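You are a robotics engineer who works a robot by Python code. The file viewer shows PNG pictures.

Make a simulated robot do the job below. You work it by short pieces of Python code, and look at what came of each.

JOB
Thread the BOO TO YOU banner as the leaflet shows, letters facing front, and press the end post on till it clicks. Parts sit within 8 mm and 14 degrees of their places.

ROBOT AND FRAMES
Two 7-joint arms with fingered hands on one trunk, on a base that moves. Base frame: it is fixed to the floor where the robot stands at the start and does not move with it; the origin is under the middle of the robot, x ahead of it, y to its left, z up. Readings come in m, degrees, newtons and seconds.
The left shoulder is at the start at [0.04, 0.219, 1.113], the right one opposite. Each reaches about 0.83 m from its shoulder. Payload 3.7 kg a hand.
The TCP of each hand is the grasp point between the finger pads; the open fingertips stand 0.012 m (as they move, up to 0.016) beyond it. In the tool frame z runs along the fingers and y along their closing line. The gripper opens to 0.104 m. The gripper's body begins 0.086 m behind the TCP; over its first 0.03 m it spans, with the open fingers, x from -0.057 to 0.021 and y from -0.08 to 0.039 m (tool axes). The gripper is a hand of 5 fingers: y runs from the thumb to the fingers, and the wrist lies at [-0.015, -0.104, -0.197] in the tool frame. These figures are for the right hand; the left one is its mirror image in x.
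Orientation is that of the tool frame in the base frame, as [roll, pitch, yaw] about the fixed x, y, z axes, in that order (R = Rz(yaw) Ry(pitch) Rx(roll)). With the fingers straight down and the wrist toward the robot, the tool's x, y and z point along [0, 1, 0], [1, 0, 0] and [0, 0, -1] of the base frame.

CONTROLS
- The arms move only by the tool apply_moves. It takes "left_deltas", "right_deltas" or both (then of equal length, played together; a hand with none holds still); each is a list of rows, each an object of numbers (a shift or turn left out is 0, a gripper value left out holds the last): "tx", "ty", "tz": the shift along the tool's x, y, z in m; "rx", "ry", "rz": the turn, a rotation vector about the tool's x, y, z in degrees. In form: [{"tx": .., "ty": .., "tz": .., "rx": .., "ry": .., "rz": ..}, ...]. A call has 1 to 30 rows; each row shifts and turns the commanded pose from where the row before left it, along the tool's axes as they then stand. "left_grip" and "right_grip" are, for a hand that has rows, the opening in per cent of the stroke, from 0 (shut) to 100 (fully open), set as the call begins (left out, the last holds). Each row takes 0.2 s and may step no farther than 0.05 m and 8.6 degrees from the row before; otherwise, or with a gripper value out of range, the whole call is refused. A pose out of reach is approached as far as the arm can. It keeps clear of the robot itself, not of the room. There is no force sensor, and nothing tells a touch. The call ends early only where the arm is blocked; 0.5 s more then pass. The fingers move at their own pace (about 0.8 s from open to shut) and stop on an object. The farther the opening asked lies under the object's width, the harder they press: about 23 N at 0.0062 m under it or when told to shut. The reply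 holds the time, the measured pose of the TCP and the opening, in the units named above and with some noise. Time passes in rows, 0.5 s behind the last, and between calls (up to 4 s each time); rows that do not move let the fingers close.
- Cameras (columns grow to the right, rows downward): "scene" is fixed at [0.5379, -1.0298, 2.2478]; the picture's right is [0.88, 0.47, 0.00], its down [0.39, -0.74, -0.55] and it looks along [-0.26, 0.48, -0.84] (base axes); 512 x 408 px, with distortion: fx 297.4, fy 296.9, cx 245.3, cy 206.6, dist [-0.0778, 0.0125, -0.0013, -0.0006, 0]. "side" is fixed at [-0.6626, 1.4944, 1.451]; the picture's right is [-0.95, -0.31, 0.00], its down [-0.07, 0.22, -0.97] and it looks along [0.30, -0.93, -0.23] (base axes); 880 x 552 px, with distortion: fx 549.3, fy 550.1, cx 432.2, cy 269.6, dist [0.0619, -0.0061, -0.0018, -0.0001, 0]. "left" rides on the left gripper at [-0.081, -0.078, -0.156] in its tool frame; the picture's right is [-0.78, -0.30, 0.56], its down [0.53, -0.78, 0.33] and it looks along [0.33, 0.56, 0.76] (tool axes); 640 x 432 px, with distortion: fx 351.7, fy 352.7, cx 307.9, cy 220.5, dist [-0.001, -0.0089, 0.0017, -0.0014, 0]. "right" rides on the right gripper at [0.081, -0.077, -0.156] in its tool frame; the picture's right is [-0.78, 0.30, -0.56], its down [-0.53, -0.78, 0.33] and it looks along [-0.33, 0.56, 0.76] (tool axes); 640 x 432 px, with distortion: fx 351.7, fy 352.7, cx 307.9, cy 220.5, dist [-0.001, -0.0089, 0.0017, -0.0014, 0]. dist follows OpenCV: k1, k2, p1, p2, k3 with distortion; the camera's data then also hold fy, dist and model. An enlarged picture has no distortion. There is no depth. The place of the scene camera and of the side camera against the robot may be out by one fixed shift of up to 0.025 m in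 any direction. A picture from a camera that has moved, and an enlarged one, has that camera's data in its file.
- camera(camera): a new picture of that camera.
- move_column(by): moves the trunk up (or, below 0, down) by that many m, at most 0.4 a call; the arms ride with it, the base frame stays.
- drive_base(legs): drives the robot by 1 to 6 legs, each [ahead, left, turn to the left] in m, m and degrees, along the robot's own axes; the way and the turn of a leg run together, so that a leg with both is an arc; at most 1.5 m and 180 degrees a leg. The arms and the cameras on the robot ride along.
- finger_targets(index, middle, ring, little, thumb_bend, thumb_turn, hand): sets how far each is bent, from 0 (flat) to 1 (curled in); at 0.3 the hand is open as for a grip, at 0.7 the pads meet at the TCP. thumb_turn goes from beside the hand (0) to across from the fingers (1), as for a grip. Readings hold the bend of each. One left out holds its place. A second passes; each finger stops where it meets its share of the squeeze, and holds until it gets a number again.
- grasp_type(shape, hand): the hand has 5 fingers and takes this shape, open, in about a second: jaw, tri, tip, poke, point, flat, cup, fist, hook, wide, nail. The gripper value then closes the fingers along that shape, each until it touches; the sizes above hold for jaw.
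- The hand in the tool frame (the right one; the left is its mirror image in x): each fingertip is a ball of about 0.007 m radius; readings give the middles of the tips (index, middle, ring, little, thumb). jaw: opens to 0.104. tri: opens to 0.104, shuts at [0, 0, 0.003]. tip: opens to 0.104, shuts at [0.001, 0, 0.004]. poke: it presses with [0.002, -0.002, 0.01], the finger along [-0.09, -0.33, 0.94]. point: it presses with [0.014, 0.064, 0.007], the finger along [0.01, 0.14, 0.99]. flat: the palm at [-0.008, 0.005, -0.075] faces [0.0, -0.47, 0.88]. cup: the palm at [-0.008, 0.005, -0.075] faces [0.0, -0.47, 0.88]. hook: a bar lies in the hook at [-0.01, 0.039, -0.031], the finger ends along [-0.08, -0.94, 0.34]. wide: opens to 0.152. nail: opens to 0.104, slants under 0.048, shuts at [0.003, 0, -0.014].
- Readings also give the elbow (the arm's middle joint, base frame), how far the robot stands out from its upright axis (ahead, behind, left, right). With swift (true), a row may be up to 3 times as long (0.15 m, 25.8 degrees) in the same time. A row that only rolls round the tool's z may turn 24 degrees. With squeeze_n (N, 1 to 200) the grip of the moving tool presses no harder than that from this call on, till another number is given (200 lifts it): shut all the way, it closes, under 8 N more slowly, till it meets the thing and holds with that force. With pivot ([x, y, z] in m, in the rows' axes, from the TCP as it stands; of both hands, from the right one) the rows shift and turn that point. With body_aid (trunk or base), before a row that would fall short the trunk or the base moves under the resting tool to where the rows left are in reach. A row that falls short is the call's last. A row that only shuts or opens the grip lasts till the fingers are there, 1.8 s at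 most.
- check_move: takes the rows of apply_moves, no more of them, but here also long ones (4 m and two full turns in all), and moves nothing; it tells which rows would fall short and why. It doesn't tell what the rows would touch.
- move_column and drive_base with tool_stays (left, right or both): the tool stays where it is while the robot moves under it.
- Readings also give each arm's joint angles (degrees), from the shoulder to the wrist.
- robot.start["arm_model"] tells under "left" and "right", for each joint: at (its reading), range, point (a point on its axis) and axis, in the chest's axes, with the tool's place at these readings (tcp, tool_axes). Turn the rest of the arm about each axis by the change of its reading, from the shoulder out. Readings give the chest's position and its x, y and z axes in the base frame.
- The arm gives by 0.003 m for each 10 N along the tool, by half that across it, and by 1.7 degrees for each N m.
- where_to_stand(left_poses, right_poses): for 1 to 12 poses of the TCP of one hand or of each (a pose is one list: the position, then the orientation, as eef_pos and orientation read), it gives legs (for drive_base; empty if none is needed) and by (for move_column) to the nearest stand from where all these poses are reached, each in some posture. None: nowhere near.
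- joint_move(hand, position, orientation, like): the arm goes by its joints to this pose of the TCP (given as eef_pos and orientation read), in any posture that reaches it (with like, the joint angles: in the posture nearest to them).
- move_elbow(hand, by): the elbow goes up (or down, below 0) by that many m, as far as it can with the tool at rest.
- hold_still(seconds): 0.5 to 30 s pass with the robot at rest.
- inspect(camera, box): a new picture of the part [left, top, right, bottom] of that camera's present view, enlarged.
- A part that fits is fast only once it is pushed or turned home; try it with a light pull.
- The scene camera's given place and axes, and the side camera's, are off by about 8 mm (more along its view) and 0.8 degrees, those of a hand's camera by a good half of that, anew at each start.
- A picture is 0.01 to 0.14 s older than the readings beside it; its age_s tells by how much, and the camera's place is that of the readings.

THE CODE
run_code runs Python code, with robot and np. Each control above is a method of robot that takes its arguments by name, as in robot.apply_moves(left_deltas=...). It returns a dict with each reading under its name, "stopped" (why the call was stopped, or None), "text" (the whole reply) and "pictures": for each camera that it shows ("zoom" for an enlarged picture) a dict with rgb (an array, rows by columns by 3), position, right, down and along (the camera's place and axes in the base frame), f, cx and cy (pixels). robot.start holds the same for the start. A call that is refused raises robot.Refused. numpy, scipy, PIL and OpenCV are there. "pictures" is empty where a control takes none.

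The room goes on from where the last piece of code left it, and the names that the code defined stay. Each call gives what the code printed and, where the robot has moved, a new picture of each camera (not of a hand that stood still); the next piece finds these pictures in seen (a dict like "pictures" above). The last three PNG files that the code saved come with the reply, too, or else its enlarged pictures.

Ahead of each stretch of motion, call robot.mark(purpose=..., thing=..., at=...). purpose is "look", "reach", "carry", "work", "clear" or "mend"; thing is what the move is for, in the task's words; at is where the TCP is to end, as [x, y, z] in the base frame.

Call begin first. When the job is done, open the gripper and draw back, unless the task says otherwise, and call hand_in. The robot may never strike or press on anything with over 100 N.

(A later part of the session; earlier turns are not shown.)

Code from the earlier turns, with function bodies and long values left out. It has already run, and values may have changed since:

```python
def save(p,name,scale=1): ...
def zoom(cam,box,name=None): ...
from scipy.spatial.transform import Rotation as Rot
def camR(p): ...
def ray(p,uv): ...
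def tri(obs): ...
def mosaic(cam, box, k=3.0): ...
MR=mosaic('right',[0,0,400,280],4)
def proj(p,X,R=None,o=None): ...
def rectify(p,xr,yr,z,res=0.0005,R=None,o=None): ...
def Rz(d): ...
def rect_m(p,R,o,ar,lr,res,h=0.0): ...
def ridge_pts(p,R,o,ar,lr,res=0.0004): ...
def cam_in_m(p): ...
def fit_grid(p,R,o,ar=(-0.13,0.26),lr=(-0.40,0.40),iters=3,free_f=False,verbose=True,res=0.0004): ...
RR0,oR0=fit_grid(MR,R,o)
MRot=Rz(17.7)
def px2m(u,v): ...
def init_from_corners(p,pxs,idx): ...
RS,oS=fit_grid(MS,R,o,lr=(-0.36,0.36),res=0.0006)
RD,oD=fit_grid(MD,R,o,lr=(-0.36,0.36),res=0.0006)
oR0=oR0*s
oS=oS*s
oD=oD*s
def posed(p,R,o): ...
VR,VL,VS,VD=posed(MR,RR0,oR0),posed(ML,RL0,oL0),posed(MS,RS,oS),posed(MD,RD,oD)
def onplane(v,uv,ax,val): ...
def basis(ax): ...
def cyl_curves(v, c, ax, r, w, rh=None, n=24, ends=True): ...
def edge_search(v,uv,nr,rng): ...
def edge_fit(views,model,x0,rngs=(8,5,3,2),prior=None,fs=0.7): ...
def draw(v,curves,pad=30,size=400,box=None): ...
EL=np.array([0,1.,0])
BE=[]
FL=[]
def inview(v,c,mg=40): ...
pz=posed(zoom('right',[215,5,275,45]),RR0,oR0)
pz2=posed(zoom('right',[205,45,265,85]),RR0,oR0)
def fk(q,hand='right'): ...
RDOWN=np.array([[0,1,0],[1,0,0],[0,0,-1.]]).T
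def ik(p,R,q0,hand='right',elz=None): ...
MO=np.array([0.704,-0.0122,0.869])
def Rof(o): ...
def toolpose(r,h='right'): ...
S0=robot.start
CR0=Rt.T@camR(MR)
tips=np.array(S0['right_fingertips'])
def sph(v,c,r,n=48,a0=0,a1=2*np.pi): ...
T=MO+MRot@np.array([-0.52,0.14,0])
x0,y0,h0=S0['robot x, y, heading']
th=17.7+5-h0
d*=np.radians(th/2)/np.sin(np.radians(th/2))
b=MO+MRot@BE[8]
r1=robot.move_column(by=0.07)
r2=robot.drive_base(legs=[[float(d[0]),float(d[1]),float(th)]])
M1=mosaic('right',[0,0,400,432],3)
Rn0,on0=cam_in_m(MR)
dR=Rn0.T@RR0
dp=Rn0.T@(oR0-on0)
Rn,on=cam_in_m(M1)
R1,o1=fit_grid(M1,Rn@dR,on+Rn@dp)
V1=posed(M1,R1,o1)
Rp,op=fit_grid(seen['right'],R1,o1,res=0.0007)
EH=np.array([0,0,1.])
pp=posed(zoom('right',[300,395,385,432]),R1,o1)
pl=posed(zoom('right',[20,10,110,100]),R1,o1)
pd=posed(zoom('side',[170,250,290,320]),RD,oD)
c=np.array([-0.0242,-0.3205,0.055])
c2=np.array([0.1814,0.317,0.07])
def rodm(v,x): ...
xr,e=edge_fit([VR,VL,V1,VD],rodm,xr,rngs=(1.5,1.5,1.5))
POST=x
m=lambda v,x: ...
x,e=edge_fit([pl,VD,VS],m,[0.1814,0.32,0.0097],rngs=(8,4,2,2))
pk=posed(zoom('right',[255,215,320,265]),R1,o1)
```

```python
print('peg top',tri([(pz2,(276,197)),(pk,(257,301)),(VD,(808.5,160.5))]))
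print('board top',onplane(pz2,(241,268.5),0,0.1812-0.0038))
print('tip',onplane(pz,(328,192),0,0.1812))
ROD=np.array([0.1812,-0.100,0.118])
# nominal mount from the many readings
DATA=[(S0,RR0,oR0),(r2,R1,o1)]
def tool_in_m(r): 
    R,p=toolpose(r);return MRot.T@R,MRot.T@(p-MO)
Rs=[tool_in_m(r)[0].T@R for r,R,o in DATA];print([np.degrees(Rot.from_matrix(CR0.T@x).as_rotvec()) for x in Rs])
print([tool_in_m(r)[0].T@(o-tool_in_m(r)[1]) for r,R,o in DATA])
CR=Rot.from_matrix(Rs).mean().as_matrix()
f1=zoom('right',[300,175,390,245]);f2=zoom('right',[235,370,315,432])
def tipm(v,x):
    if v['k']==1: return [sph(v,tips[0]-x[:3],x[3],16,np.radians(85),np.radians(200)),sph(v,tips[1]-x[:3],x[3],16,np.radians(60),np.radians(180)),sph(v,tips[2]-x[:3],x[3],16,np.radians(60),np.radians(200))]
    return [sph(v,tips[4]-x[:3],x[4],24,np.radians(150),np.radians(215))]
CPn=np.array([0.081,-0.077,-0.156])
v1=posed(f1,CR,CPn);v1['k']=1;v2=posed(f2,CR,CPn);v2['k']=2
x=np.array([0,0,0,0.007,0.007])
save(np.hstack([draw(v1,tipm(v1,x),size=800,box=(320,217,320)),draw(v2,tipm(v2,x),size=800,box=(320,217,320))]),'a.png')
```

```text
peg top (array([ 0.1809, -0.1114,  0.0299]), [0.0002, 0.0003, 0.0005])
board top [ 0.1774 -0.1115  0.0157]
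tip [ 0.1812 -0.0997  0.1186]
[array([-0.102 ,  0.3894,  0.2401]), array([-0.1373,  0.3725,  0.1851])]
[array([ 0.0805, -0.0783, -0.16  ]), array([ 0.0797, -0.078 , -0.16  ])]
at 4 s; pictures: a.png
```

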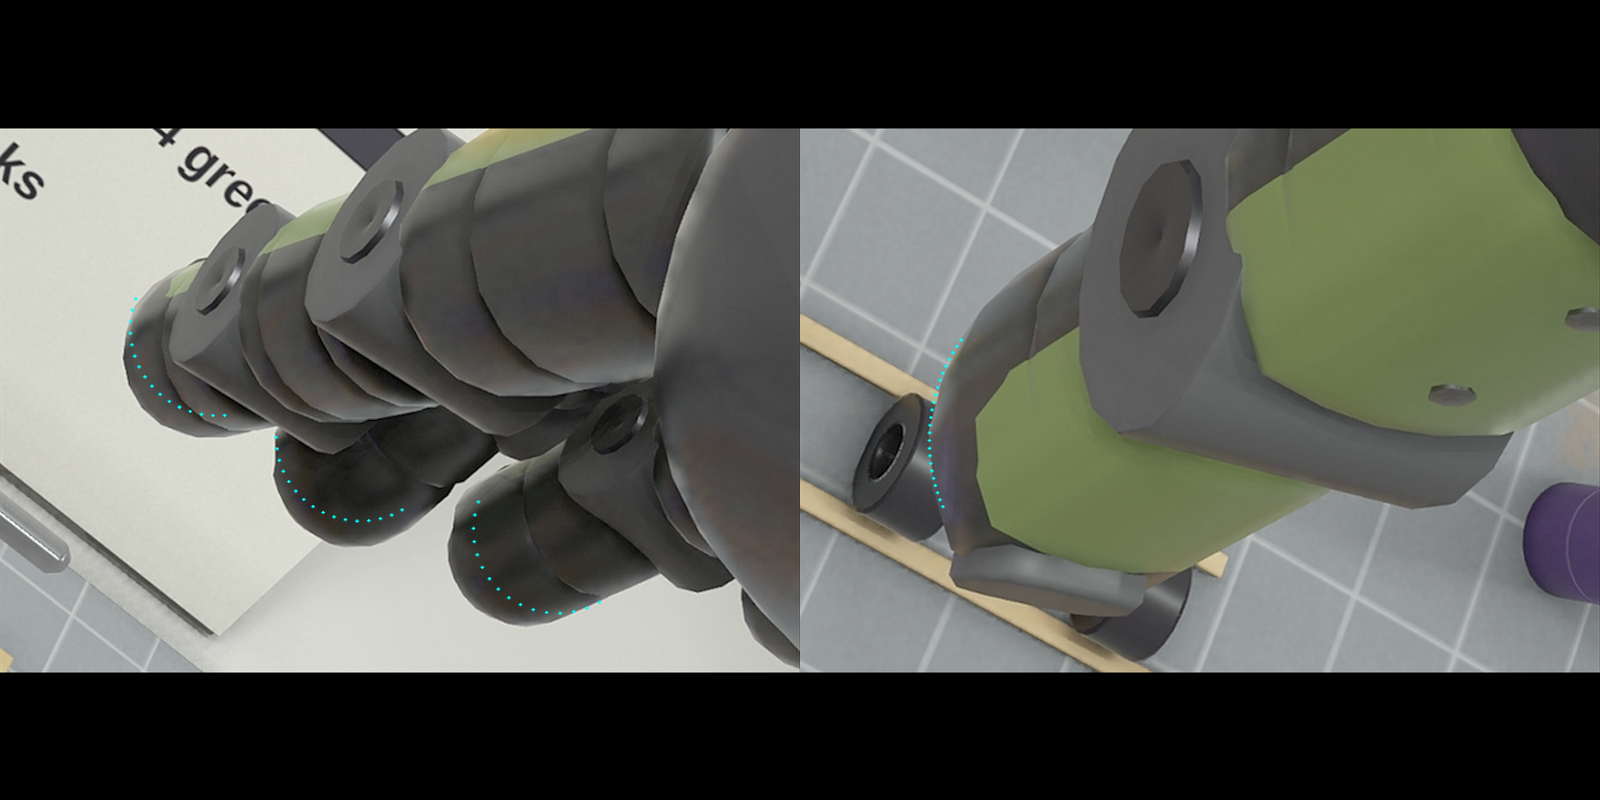

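```python
x,e=edge_fit([v1,v2],tipm,[0.0,-0.001,0.0005,0.007,0.007],rngs=(16,10,5,3),prior=lambda x:np.r_[x[:3]/0.002,(x[3:]-0.007)/0.0002]);print(x*1000,e)
CP=np.array([0.0803,-0.078,-0.158])
class St: pass
st=St();st.Rc,st.oc=R1,o1;st.r=r2;st.log=[]
def tool_from_cam(Rc,oc):
    Rt=Rc@CR.T;return Rt,oc-Rt@CP
st.R,st.p=tool_from_cam(R1,o1);print(st.p,np.degrees(Rot.from_matrix(st.R@RDOWN.T).as_rotvec()))
def m2b(m): return [round(float(v),4) for v in MO+MRot@np.asarray(m)]
def path_pts(ctrl,vmax=0.045,v0=0.012,v1=0.008,acc=0.016,rad=0.04):
    # polyline with rounded corners, sampled with a smooth speed-up and slow-down (m per row)
    c=[np.array(q,float) for q in ctrl];D=[c[0]]
    for i in range(1,len(c)-1):
        a,b=c[i-1]-c[i],c[i+1]-c[i];la,lb=np.linalg.norm(a),np.linalg.norm(b)
        ri=rad[i-1] if hasattr(rad,'__len__') else rad
        ra=min(ri,la*(0.999 if i==1 else 0.5));rb=min(ri,lb*(0.999 if i==len(c)-2 else 0.5))
        A=c[i]+a/la*ra;B=c[i]+b/lb*rb
        for t in np.linspace(0,1,20): D.append((1-t)**2*A+2*t*(1-t)*c[i]+t*t*B)
    D.append(c[-1]);D=np.array(D);s=np.r_[0,np.cumsum(np.linalg.norm(np.diff(D,axis=0),axis=1))];L=s[-1]
    n=1
    while True:
        k=np.arange(n);v=np.minimum(np.minimum(v0+acc*k,v1+acc*(n-1-k)),vmax)
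        if v.sum()>=L: break
        n+=1
    u=np.cumsum(v)/v.sum()
    return np.stack([np.interp(u*L,s,D[:,j]) for j in range(3)],1),u
def rows_for(pts,u,Rg):
    R,p=st.R.copy(),st.p.copy();w=Rot.from_matrix(R.T@Rg).as_rotvec() if Rg is not None else np.zeros(3);rows=[];up=0
    for q,ui in zip(pts,u):
        t=R.T@(q-p);dw=w*(ui-up);d=np.degrees(dw)
        rows.append(dict(tx=float(t[0]),ty=float(t[1]),tz=float(t[2]),rx=float(d[0]),ry=float(d[1]),rz=float(d[2])))
        R=R@Rot.from_rotvec(dw).as_matrix();p=q;up=ui
    return rows,R,p
def run_rows(rows,R,p,grip=None,squeeze=None):
    kw={}
    if grip is not None: kw['right_grip']=grip
    if squeeze is not None: kw['squeeze_n']=squeeze
    r=robot.apply_moves(right_deltas=rows,**kw);st.r=r;st.R,st.p=R,p;st.want=(R.copy(),p.copy())
    Rm,pm=tool_in_m(r)
    print('moved %d rows t=%.1f stopped=%s read-want mm'%(len(rows),r['time_s'],r['stopped']),np.round((pm-p)*1000,1),'w',r['right_width'],'q',np.round(r['right_joint angles']),'elb',r['right_elbow'][2],'chest',r['chest position'][2])
    if r['stopped']: print(r['text'][:400]);st.R,st.p=Rm,pm
    return r
def go(ctrl,Rg=None,grip=None,squeeze=None,check=False,**kw):
    pts,u=path_pts([st.p]+list(ctrl),**kw);rows,R,p=rows_for(pts,u,Rg)
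    if check:
        c=robot.check_move(right_deltas=rows);print('check:',c['text'][:300])
        if check=='only': return c
    return run_rows(rows,R,p,grip,squeeze)
def locate(box=(0,0,330,432),k=2.4,verbose=True):
    M=mosaic('right',list(box),k)
    Rc=st.R@CR;oc=st.p+st.R@CP
    ar=(max(-0.112,oc[0]-0.15),min(0.262,oc[0]+0.45));lr=(max(-0.36,oc[1]-0.35),min(0.36,oc[1]+0.3))
    Rc,oc=fit_grid(M,Rc,oc,ar=ar,lr=lr,verbose=verbose)
    Rt,pt=tool_from_cam(Rc,oc)
    if verbose: print('seen-expected mm',np.round((pt-st.p)*1000,2),'deg',np.round(np.degrees(Rot.from_matrix(Rt@st.R.T).as_rotvec()),2),'tcp',np.round(pt*1000,2))
    assert np.linalg.norm(pt-st.p)<0.009
    st.R,st.p,st.Rc,st.oc=Rt,pt,Rc,oc;st.V=posed(M,Rc,oc);st.log.append((st.r,Rc,oc));return st.V
go([BE[5]+[0,0,0.045]],RDOWN,check='only')
```

```text
[-0.123   0.4778 -0.2543  6.7094  6.6576] 0.3866165903875819
[-0.0532 -0.0044  0.4076] [-0.0242  0.2267  5.2139]
check: every row is in reach
right fingertips at the last pose, as now bent (base frame): [[0.688, 0.0, 0.919], [0.694, -0.016, 0.919], [0.699, -0.032, 0.923], [0.701, -0.047, 0.942], [0.578, -0.041, 0.92]]
at 4 s; pictures: scene, side
```

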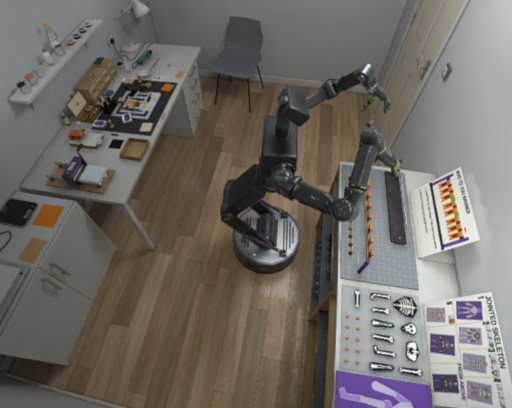

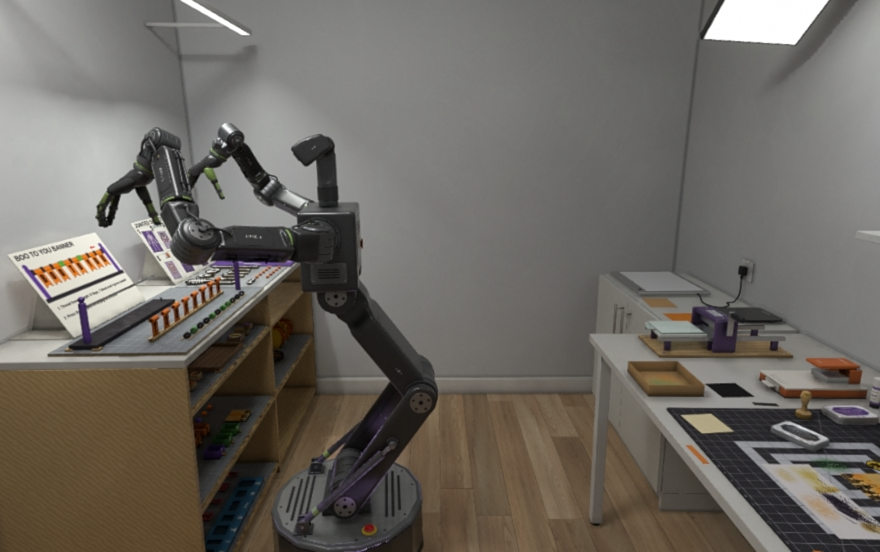

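```python
CP=np.array([0.0809,-0.0767,-0.1565])
st.R,st.p=tool_from_cam(R1,o1)
MO=np.array(r2['right_eef_pos'])-MRot@st.p;print(MO)
robot.mark(purpose='reach',thing='black bead 1',at=m2b(BE[5]+[0,0,0.005]))
g=robot.grasp_type(shape='tip',hand='right');print(g['right_fingertips'],g['right_bend'])
r=go([BE[5]+[0,0,0.040]],RDOWN,grip=32);print(r['right_fingertips'],r['right_bend'])
V=locate()
save(V,'a.png')
```

```text
[ 0.7048 -0.0105  0.8655]
[[0.0006, 0.0585, 0.003], [-0.0095, -0.0027, -0.0457], [-0.025, -0.007, -0.0531], [-0.0368, -0.009, -0.0577], [0.0005, -0.0591, 0.003]] [0.3, 0.92, 0.94, 0.93, 0.3, 0.97]
moved 11 rows t=7.9 stopped=None read-want mm [1.2 0.9 0.6] w 0.0311 q [  75.   52.  -89.  128. -141.   83.  -95.] elb 1.1322 chest 1.1846
[[0.0001, 0.0233, 0.0049], [-0.0094, -0.0037, -0.0473], [-0.0252, -0.0072, -0.0549], [-0.0366, -0.0083, -0.062], [0.0001, -0.025, 0.0034]] [0.57, 0.93, 0.95, 0.96, 0.58, 1.0]
grid n 1426 med 0.015 mm inl 1.00
seen-expected mm [0.36 0.18 0.48] deg [-0.05 -0.02 -0.15] tcp [-68.69  10.47  49.48]
at 8 s; pictures: scene, right, side, a.png
```

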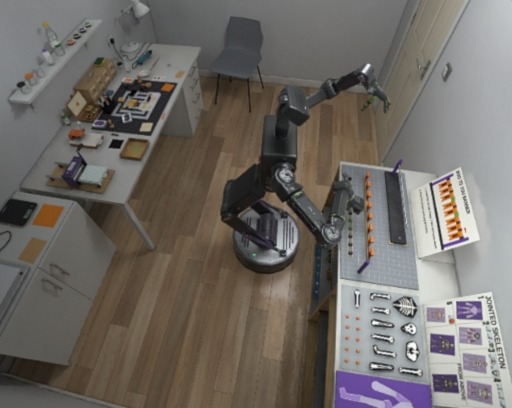

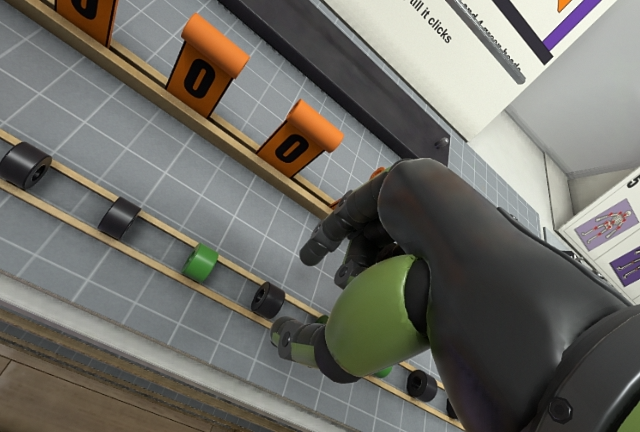

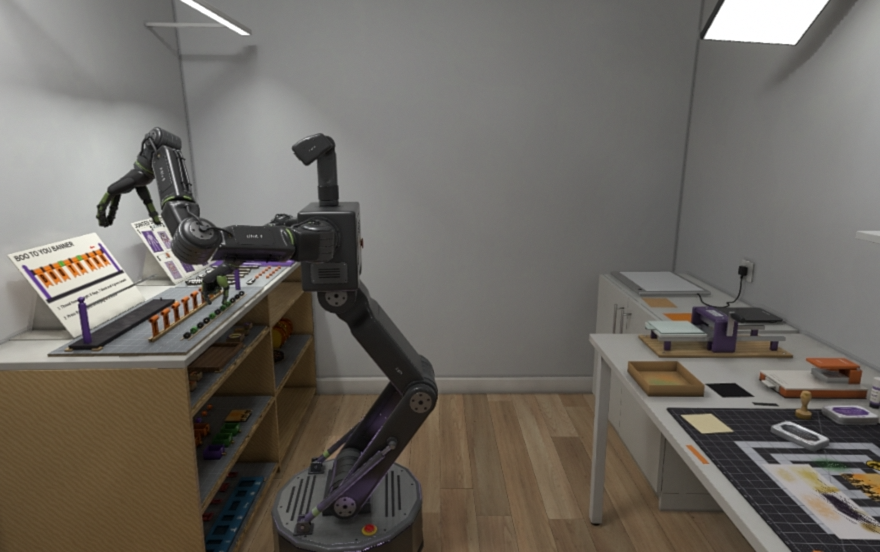

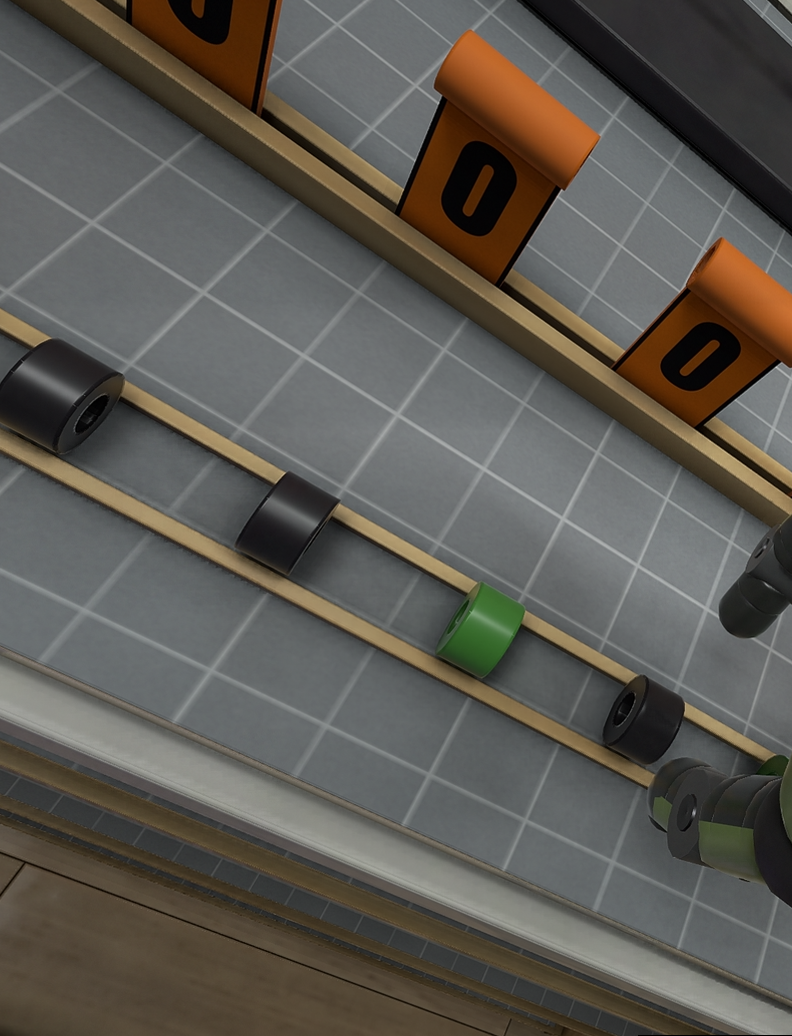

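```python
def zoom_at(cam,Xm,half_px,name=None):
    R,o={'right':(st.Rc,st.oc),'side':(RD,oD),'scene':(RS,oS)}[cam]
    b=posed(robot.start['pictures'][cam],R,o);u=proj(b,np.asarray(Xm));H,W=b['rgb'].shape[:2]
    hw=half_px*W/H
    x0=int(np.clip(u[0]-hw,0,W-2*hw));y0=int(np.clip(u[1]-half_px,0,H-2*half_px))
    v=posed(zoom(cam,[x0,y0,int(x0+2*hw),int(y0+2*half_px)]),R,o);v['cam']=cam;return v
tp=st.p+np.array(st.r['right_fingertips'])@st.R.T
vr=zoom_at('right',st.p,62);vd=zoom_at('side',st.p,40);vs=zoom_at('scene',st.p,30)
save(np.hstack([draw(v,[sph(v,tp[i],0.007) for i in(0,4)],pad=pd_,size=600) for v,pd_ in((vr,30),(vd,60),(vs,40))]),'a.png')
```

```text
at 8 s; pictures: a.png
```

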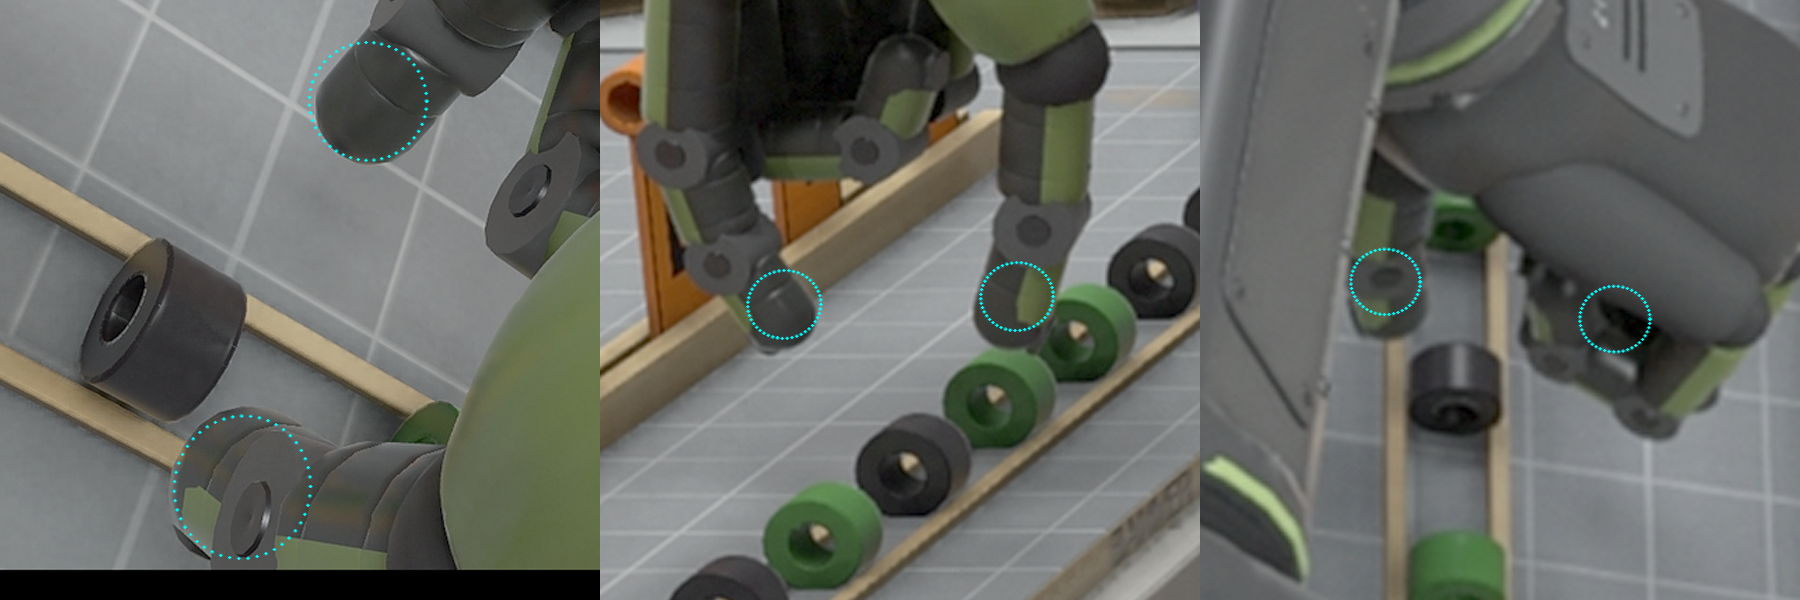

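```python
def undraw(v,curves,pad,size,uv):
    al=np.vstack([proj(v,c) for c in curves]);lo=al.min(0)-pad;hi=al.max(0)+pad;c=(lo+hi)/2;h=max(hi-lo)/2
    return c+(np.array(uv)-size/2)*2*h/size
cu=lambda v:[sph(v,tp[i],0.007) for i in(0,4)]
I,e=tri([(vr,undraw(vr,cu(vr),30,600,(368,110))),(vd,undraw(vd,cu(vd),60,600,(182,317)))]);print(I*1000,e,(I-tp[0])*1000)
Tm,e=tri([(vr,undraw(vr,cu(vr),30,600,(240,476))),(vd,undraw(vd,cu(vd),60,600,(408,314))),(vs,undraw(vs,cu(vs),40,600,(188,303)))]);print(Tm*1000,e,(Tm-tp[4])*1000)
rd=np.radians
def mI(v,x): return [sph(v,x[:3],x[3],24,*{'right':(rd(40),rd(200)),'side':(rd(-20),rd(90))}[v['cam']])]
def mT(v,x): return [sph(v,x[:3],x[3],24,*{'right':(rd(180),rd(285)),'side':(rd(90),rd(190)),'scene':(rd(20),rd(160))}[v['cam']])]
xi,e=edge_fit([vr,vd],mI,np.r_[I,0.0065],rngs=(4,3,2));print(xi*1000,e)
xt,e=edge_fit([vr,vd,vs],mT,np.r_[Tm,0.007],rngs=(4,3,2));print(xt*1000,e)
print('mid',((xi+xt)[:3]/2-st.p)*1000,'reading mid',((tp[0]+tp[4])/2-st.p)*1000)
save(np.hstack([draw(v,[sph(v,x[:3],x[3]) for x in(xi,xt)],pad=pd_,size=600) for v,pd_ in((vr,30),(vd,40),(vs,30))]),'a.png')
```

```text
[-44.0227   8.2653  41.057 ] [0.0002, 0.0002] [ 1.3706 -2.2382 -3.5341]
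[-91.3103   8.7396  41.4054] [0.0001, 0.0005, 0.0005] [ 2.3833 -1.8924 -4.672 ]
[-43.9394   8.2295  41.5464   6.827 ] 0.4128187830530563
[-91.9612   8.0512  42.0889   7.9294] 0.2569580721707515
mid [ 0.7446 -2.3288 -7.6669] reading mid [-0.8486  0.0986 -4.1503]
at 8 s; pictures: a.png
```

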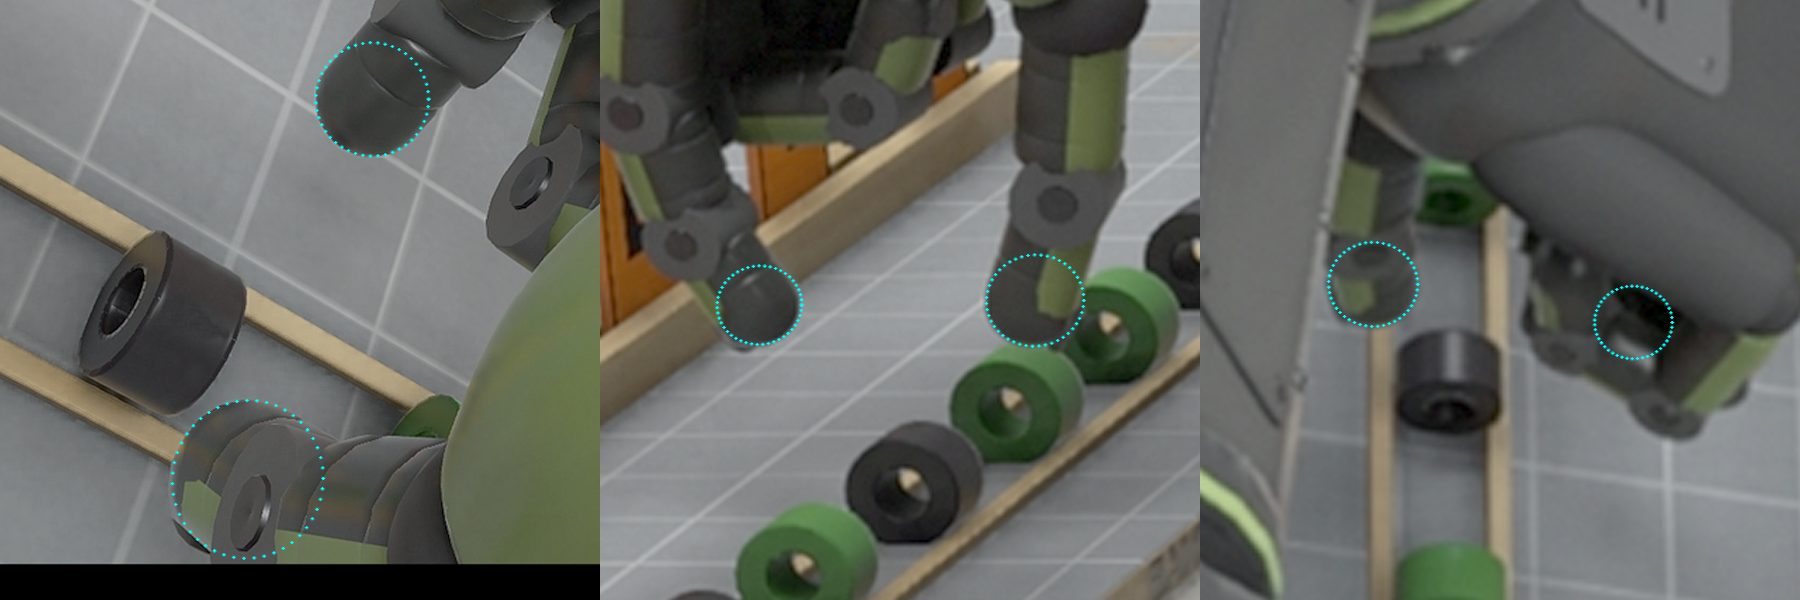

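```python
CP=np.array([0.0833,-0.0779,-0.160])
st.R,st.p=tool_from_cam(st.Rc,st.oc)
MO=np.mean([np.array(r['right_eef_pos'])-MRot@tool_from_cam(R,o)[1] for r,R,o in DATA+st.log],0);print(MO,st.p)
BE=[np.array([-0.0689,0.24998-0.04801*k,0.009]) for k in range(11)]
FL=[np.array([0.0212,0.25504-0.07002*k,0.0639]) for k in range(8)]
def grip(val,squeeze=None):
    kw={} if squeeze is None else {'squeeze_n':squeeze}
    r=robot.apply_moves(right_deltas=[dict(tx=0.0)],right_grip=val,**kw);st.r=r
    print('grip t=%.1f w'%r['time_s'],r['right_width'],'tips',r['right_fingertips'][0],r['right_fingertips'][4],r['stopped']);return r
go([BE[5]+[0,0,0.0053]],RDOWN,v0=0.012,v1=0.005,acc=0.008)
V=locate()
def look3(c,curves,name='a.png',pads=(60,40,30)):
    vr=zoom_at('right',c,45);vd=zoom_at('side',c,40);vs=zoom_at('scene',c,30)
    save(np.hstack([draw(v,curves(v),pad=p_,size=600) for v,p_ in zip((vr,vd,vs),pads)]),name);return vr,vd,vs
_=look3(BE[5],lambda v:cyl_curves(v,BE[5],EL,0.01,0.012,0.0046),pads=(120,50,30))
```

```text
[ 0.7035 -0.0086  0.869 ] [-0.0675  0.0081  0.046 ]
moved 4 rows t=9.1 stopped=None read-want mm [-1.5  0.3  1. ] w 0.0311 q [  71.   51.  -91.  127. -146.   81.  -93.] elb 1.1165 chest 1.1846
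grid n 995 med 0.014 mm inl 1.00
seen-expected mm [-1.07  0.17  1.51] deg [-0.03 -0.02 -0.13] tcp [-69.97  10.1   15.81]
at 9 s; pictures: scene, right, side, a.png
```

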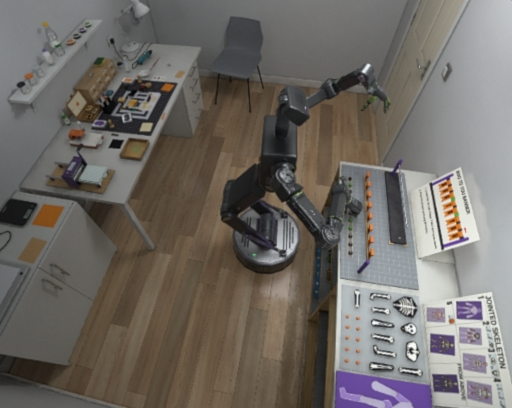

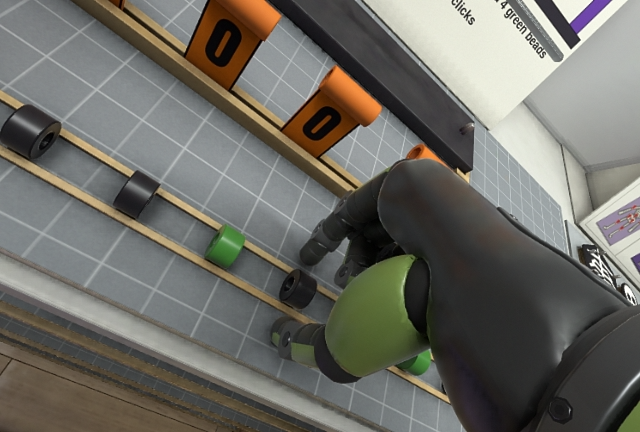

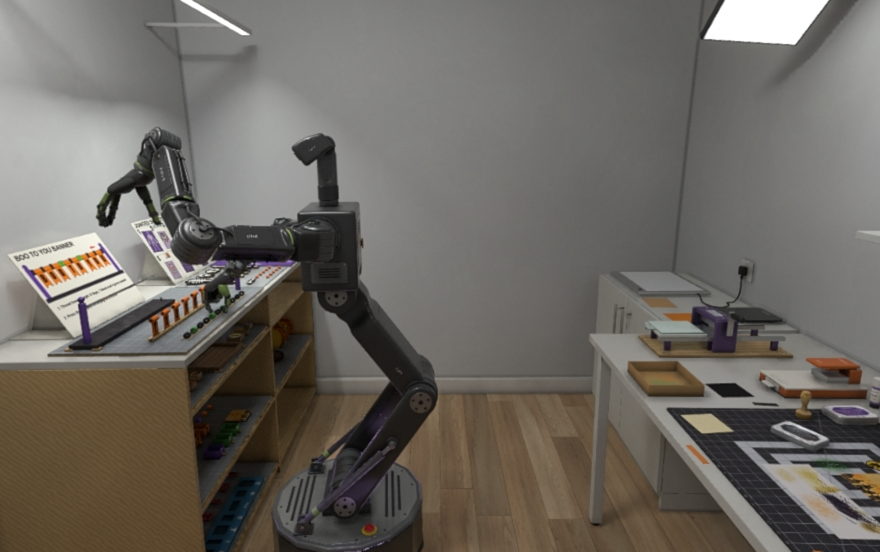

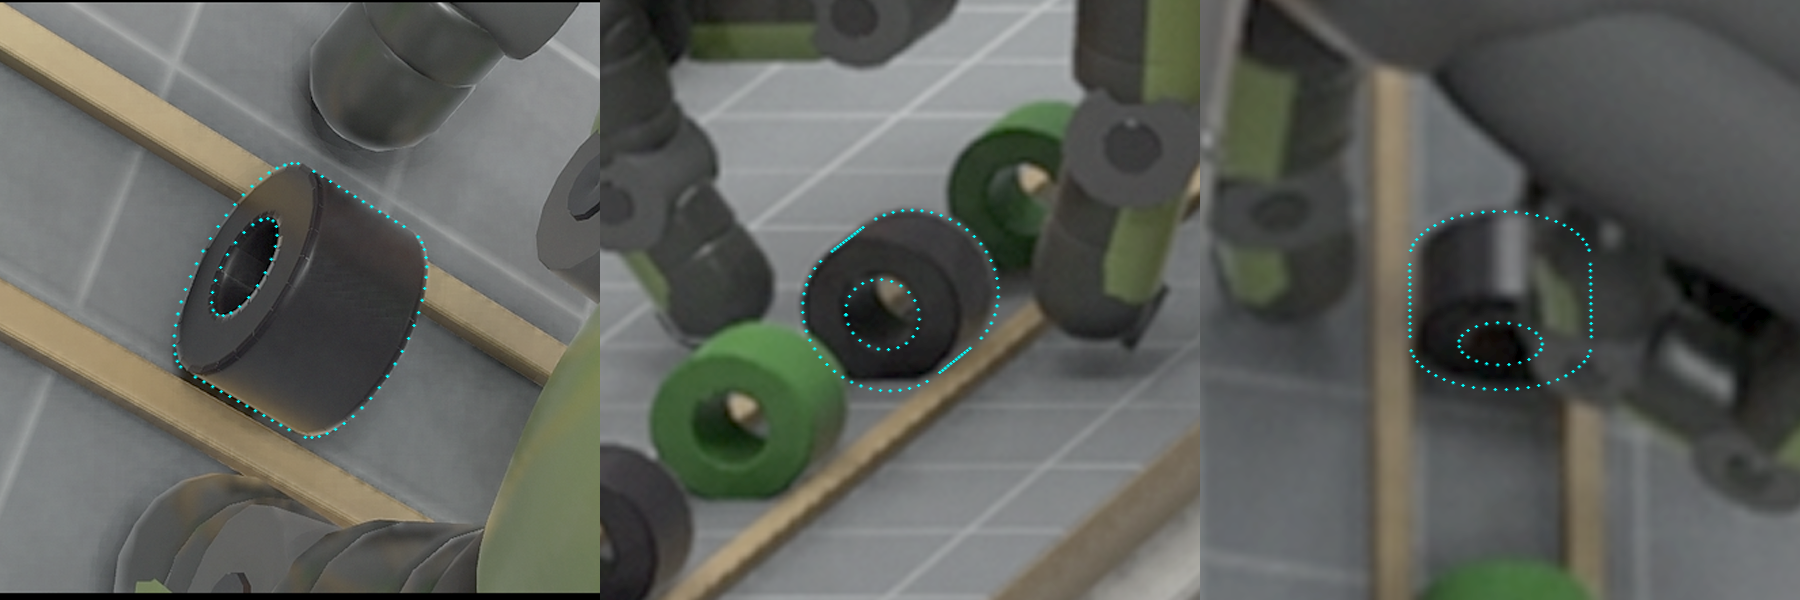

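```python
def close_at(p,squeeze=6,hold=3):
    rows,R,pp=rows_for([np.array(p)],[1.0],None);rows+=[dict(tx=0.0)]*hold
    r=run_rows(rows,R,pp,0,squeeze);print('tips',r['right_fingertips'][0],r['right_fingertips'][4]);return r
close_at(BE[5]+[0,0,0.0057])
V=locate()
_=look3(BE[5],lambda v:cyl_curves(v,BE[5],EL,0.01,0.012,0.0046),pads=(120,50,30))
```

```text
moved 4 rows t=10.3 stopped=None read-want mm [-0.3  0.6  0.5] w 0.0142 q [  71.   51.  -91.  126. -146.   81.  -93.] elb 1.1142 chest 1.1846
tips [0.0, 0.0138, 0.004] [0.0002, -0.0136, 0.0033]
grid n 1013 med 0.015 mm inl 1.00
seen-expected mm [-0.06  0.04 -0.17] deg [-0.02  0.01 -0.01] tcp [-68.96   9.97  14.53]
at 10 s; pictures: scene, right, side, a.png
```

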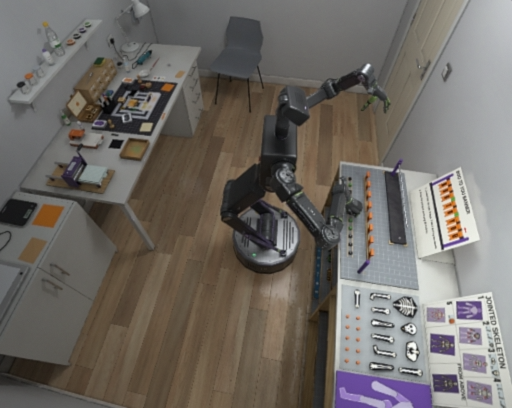

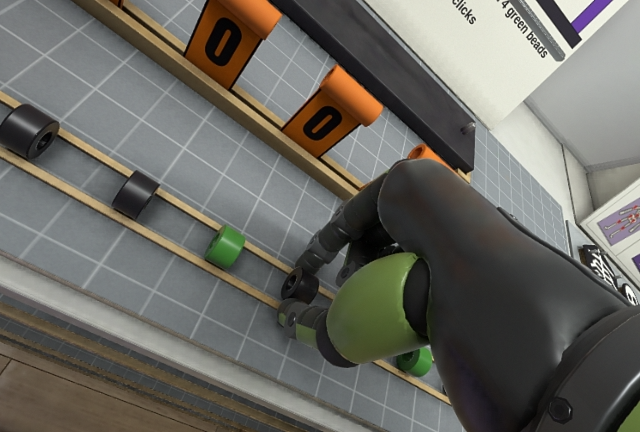

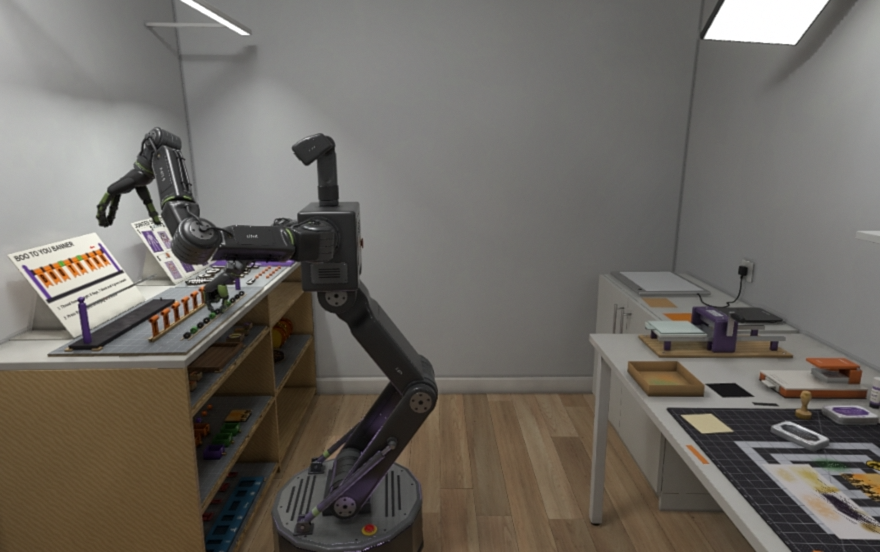

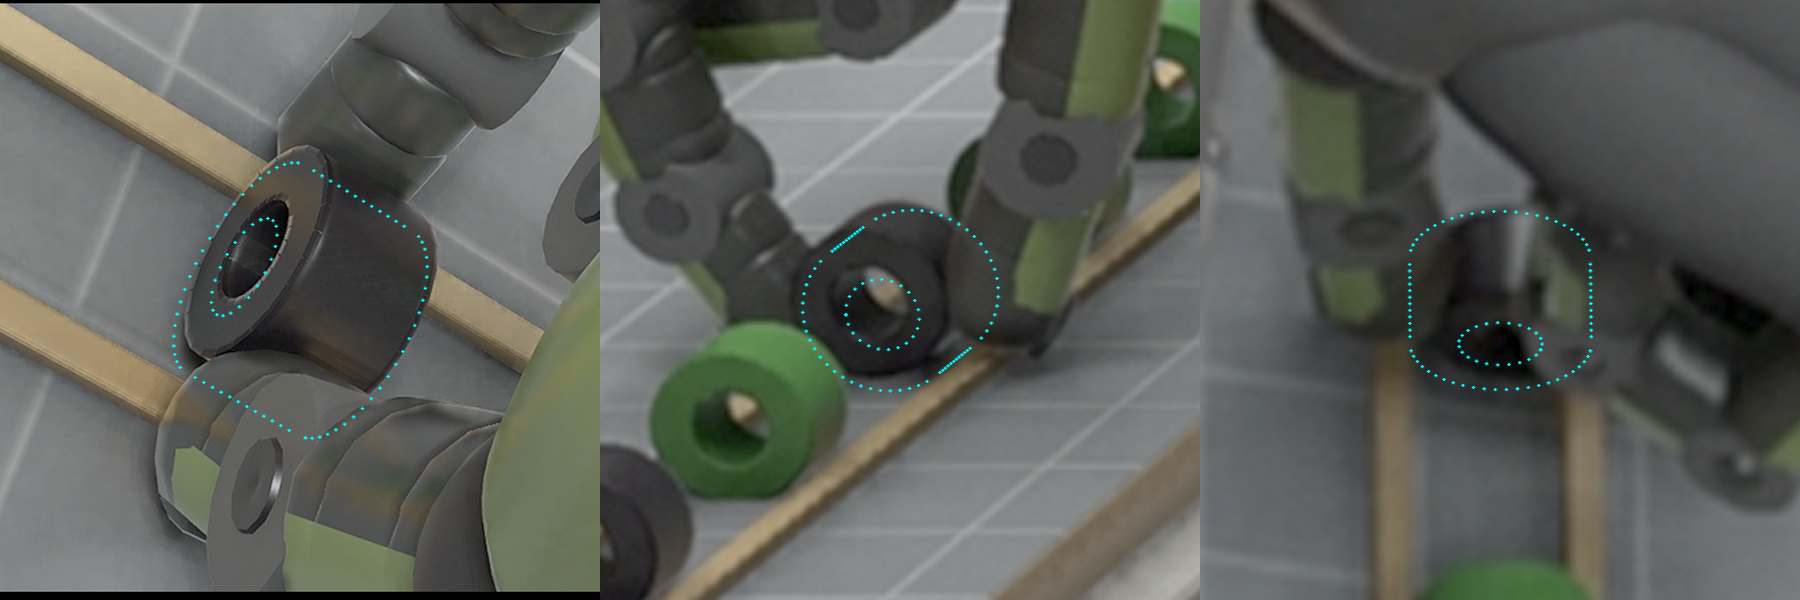

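```python
vr,vd,vs=_
def axis_of(x): 
    a=np.array([x[3]*10,1,x[4]*10]);return a/np.linalg.norm(a)   # x[3],x[4]: tilt/10 toward +a, +h
def ring(c,ax,r,t0,t1,n):
    ax,e1,e2=basis(ax)  # e1=+a, e2=-h for ax=+l ; angle 0 = back (+a), 90 = up
    t=np.radians(np.linspace(t0,t1,n));return c+r*(np.cos(t)[:,None]*e1-np.sin(t)[:,None]*e2)
def beadm(v,x):
    c=x[:3];ax=axis_of(x);f=c+ax*0.006;b=c-ax*0.0055
    if v['cam']=='right':
        return [ring(f,ax,0.00465,0,350,36),ring(f-ax*0.0003,ax,0.0098,-45,30,14),ring(f-ax*0.0003,ax,0.0098,195,235,8),ring(f-ax*0.0004,ax,0.0098,50,165,20),ring(b,ax,0.00995,50,150,20),cyl_curves(v,c,ax,0.00995,0.011,ends=False)[0]]
    return [ring(f,ax,0.00465,0,350,36),ring(b,ax,0.00995,85,130,10)]
x,e=edge_fit([vr,vd],beadm,np.r_[BE[5]+[0.001,0,0.001],0,0],rngs=(8,5,3,2));print(x*1000,e,'in hand',(x[:3]-st.p)*1000,np.degrees(x[3:]*10))
save(np.hstack([draw(v,beadm(v,x),pad=p_,size=800) for v,p_ in((vr,40),(vd,15))]),'a.png')
```

```text
[-67.6385  10.236   10.4875  -0.1358   0.2155] 0.31317396157238664 in hand [ 1.3231  0.271  -4.0429] [-0.0778  0.1235]
at 10 s; pictures: a.png
```

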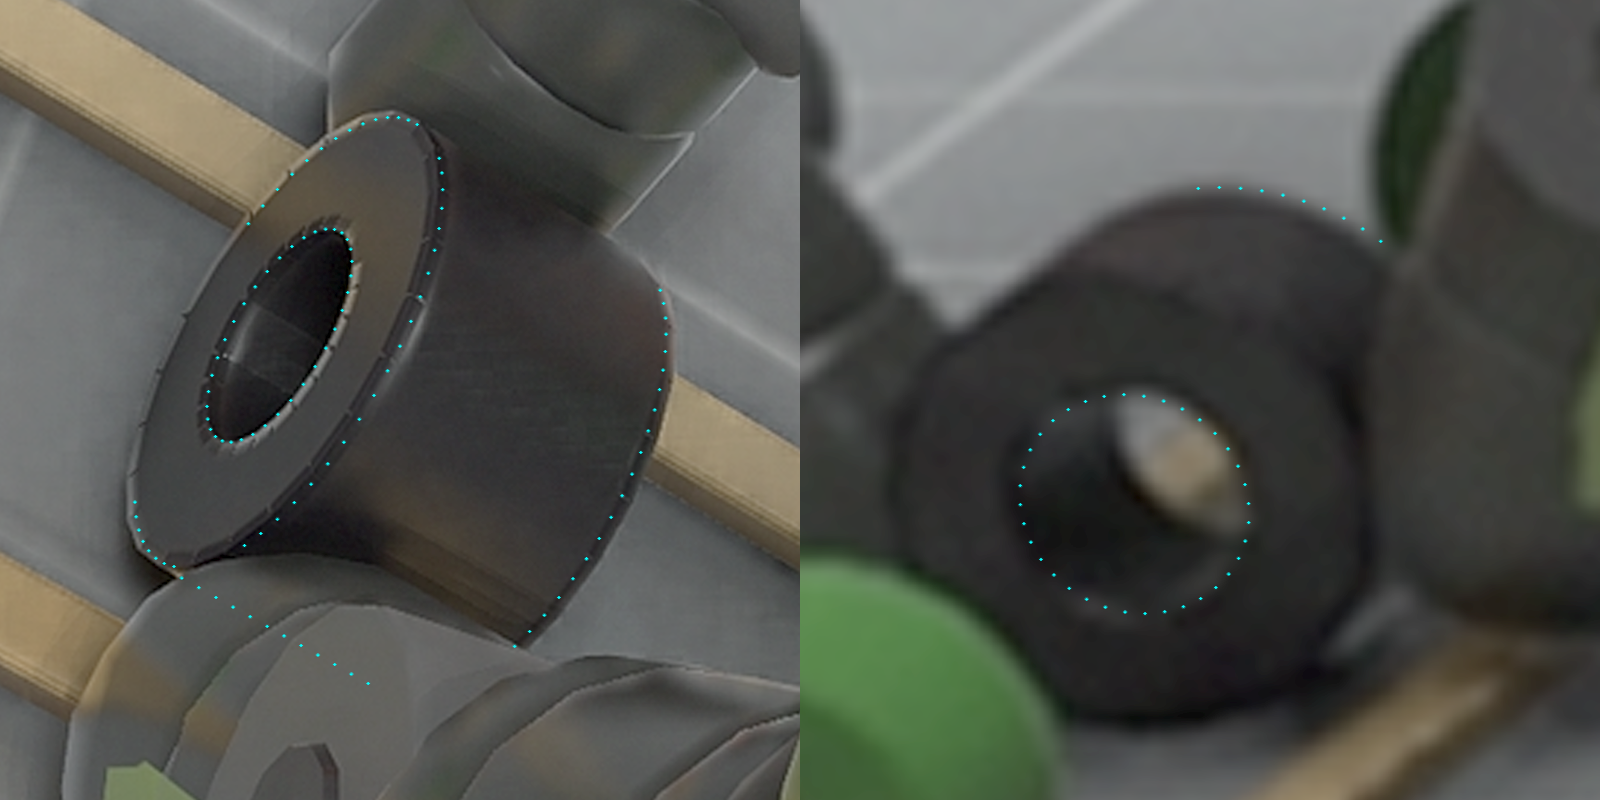

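```python
OFF=x[:3]-st.p
pre=np.array([ROD[0],-0.115,ROD[2]])-OFF
robot.mark(purpose='carry',thing='black bead 1 onto the rod',at=m2b(np.array([ROD[0],-0.084,ROD[2]])-OFF))
p0=st.p.copy()
go([p0+[0,0,0.095],[0.12,pre[1]-0.003,pre[2]],pre],RDOWN,rad=[0.06,0.04],v0=0.008,v1=0.006,acc=0.013,check=True)
V=locate()
c0=st.p+OFF
vr=zoom_at('right',c0+[0,0.006,0],45);vd=zoom_at('side',c0,40)
x,e=edge_fit([vr,vd],beadm,np.r_[c0,0,0],rngs=(8,5,3,2));print(x*1000,e,'in hand',(x[:3]-st.p)*1000,np.degrees(x[3:]*10))
rodc=lambda v:cyl_curves(v,ROD+[0,0.012,0],EL,0.0039,0.02,ends=False)
save(np.hstack([draw(v,beadm(v,x)+rodc(v),pad=p_,size=800) for v,p_ in((vr,40),(vd,15))]),'a.png')
```

```text
check: every row is in reach
right fingertips at the last pose, as now bent (base frame): [[0.924, -0.058, 0.987], [0.908, -0.073, 1.041], [0.91, -0.089, 1.049], [0.913, -0.1, 1.056], [0.896, -0.067, 0.988]]
moved 12 rows t=13.2 stopped=None read-want mm [2.1 0.6 1.5] w 0.0131 q [  85.   42.  -79.   65. -115.   62. -149.] elb 1.1681 chest 1.1847
grid n 1021 med 0.020 mm inl 0.98
seen-expected mm [ 0.98 -0.52  1.38] deg [0.07 0.   0.36] tcp [ 180.86 -115.79  123.43]
[ 182.235  -115.4245  119.2205   -0.6847    0.2803] 0.5319036349447421 in hand [ 1.3792  0.3633 -4.2046] [-0.3923  0.1606]
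at 13 s; pictures: scene, right, side, a.png
```

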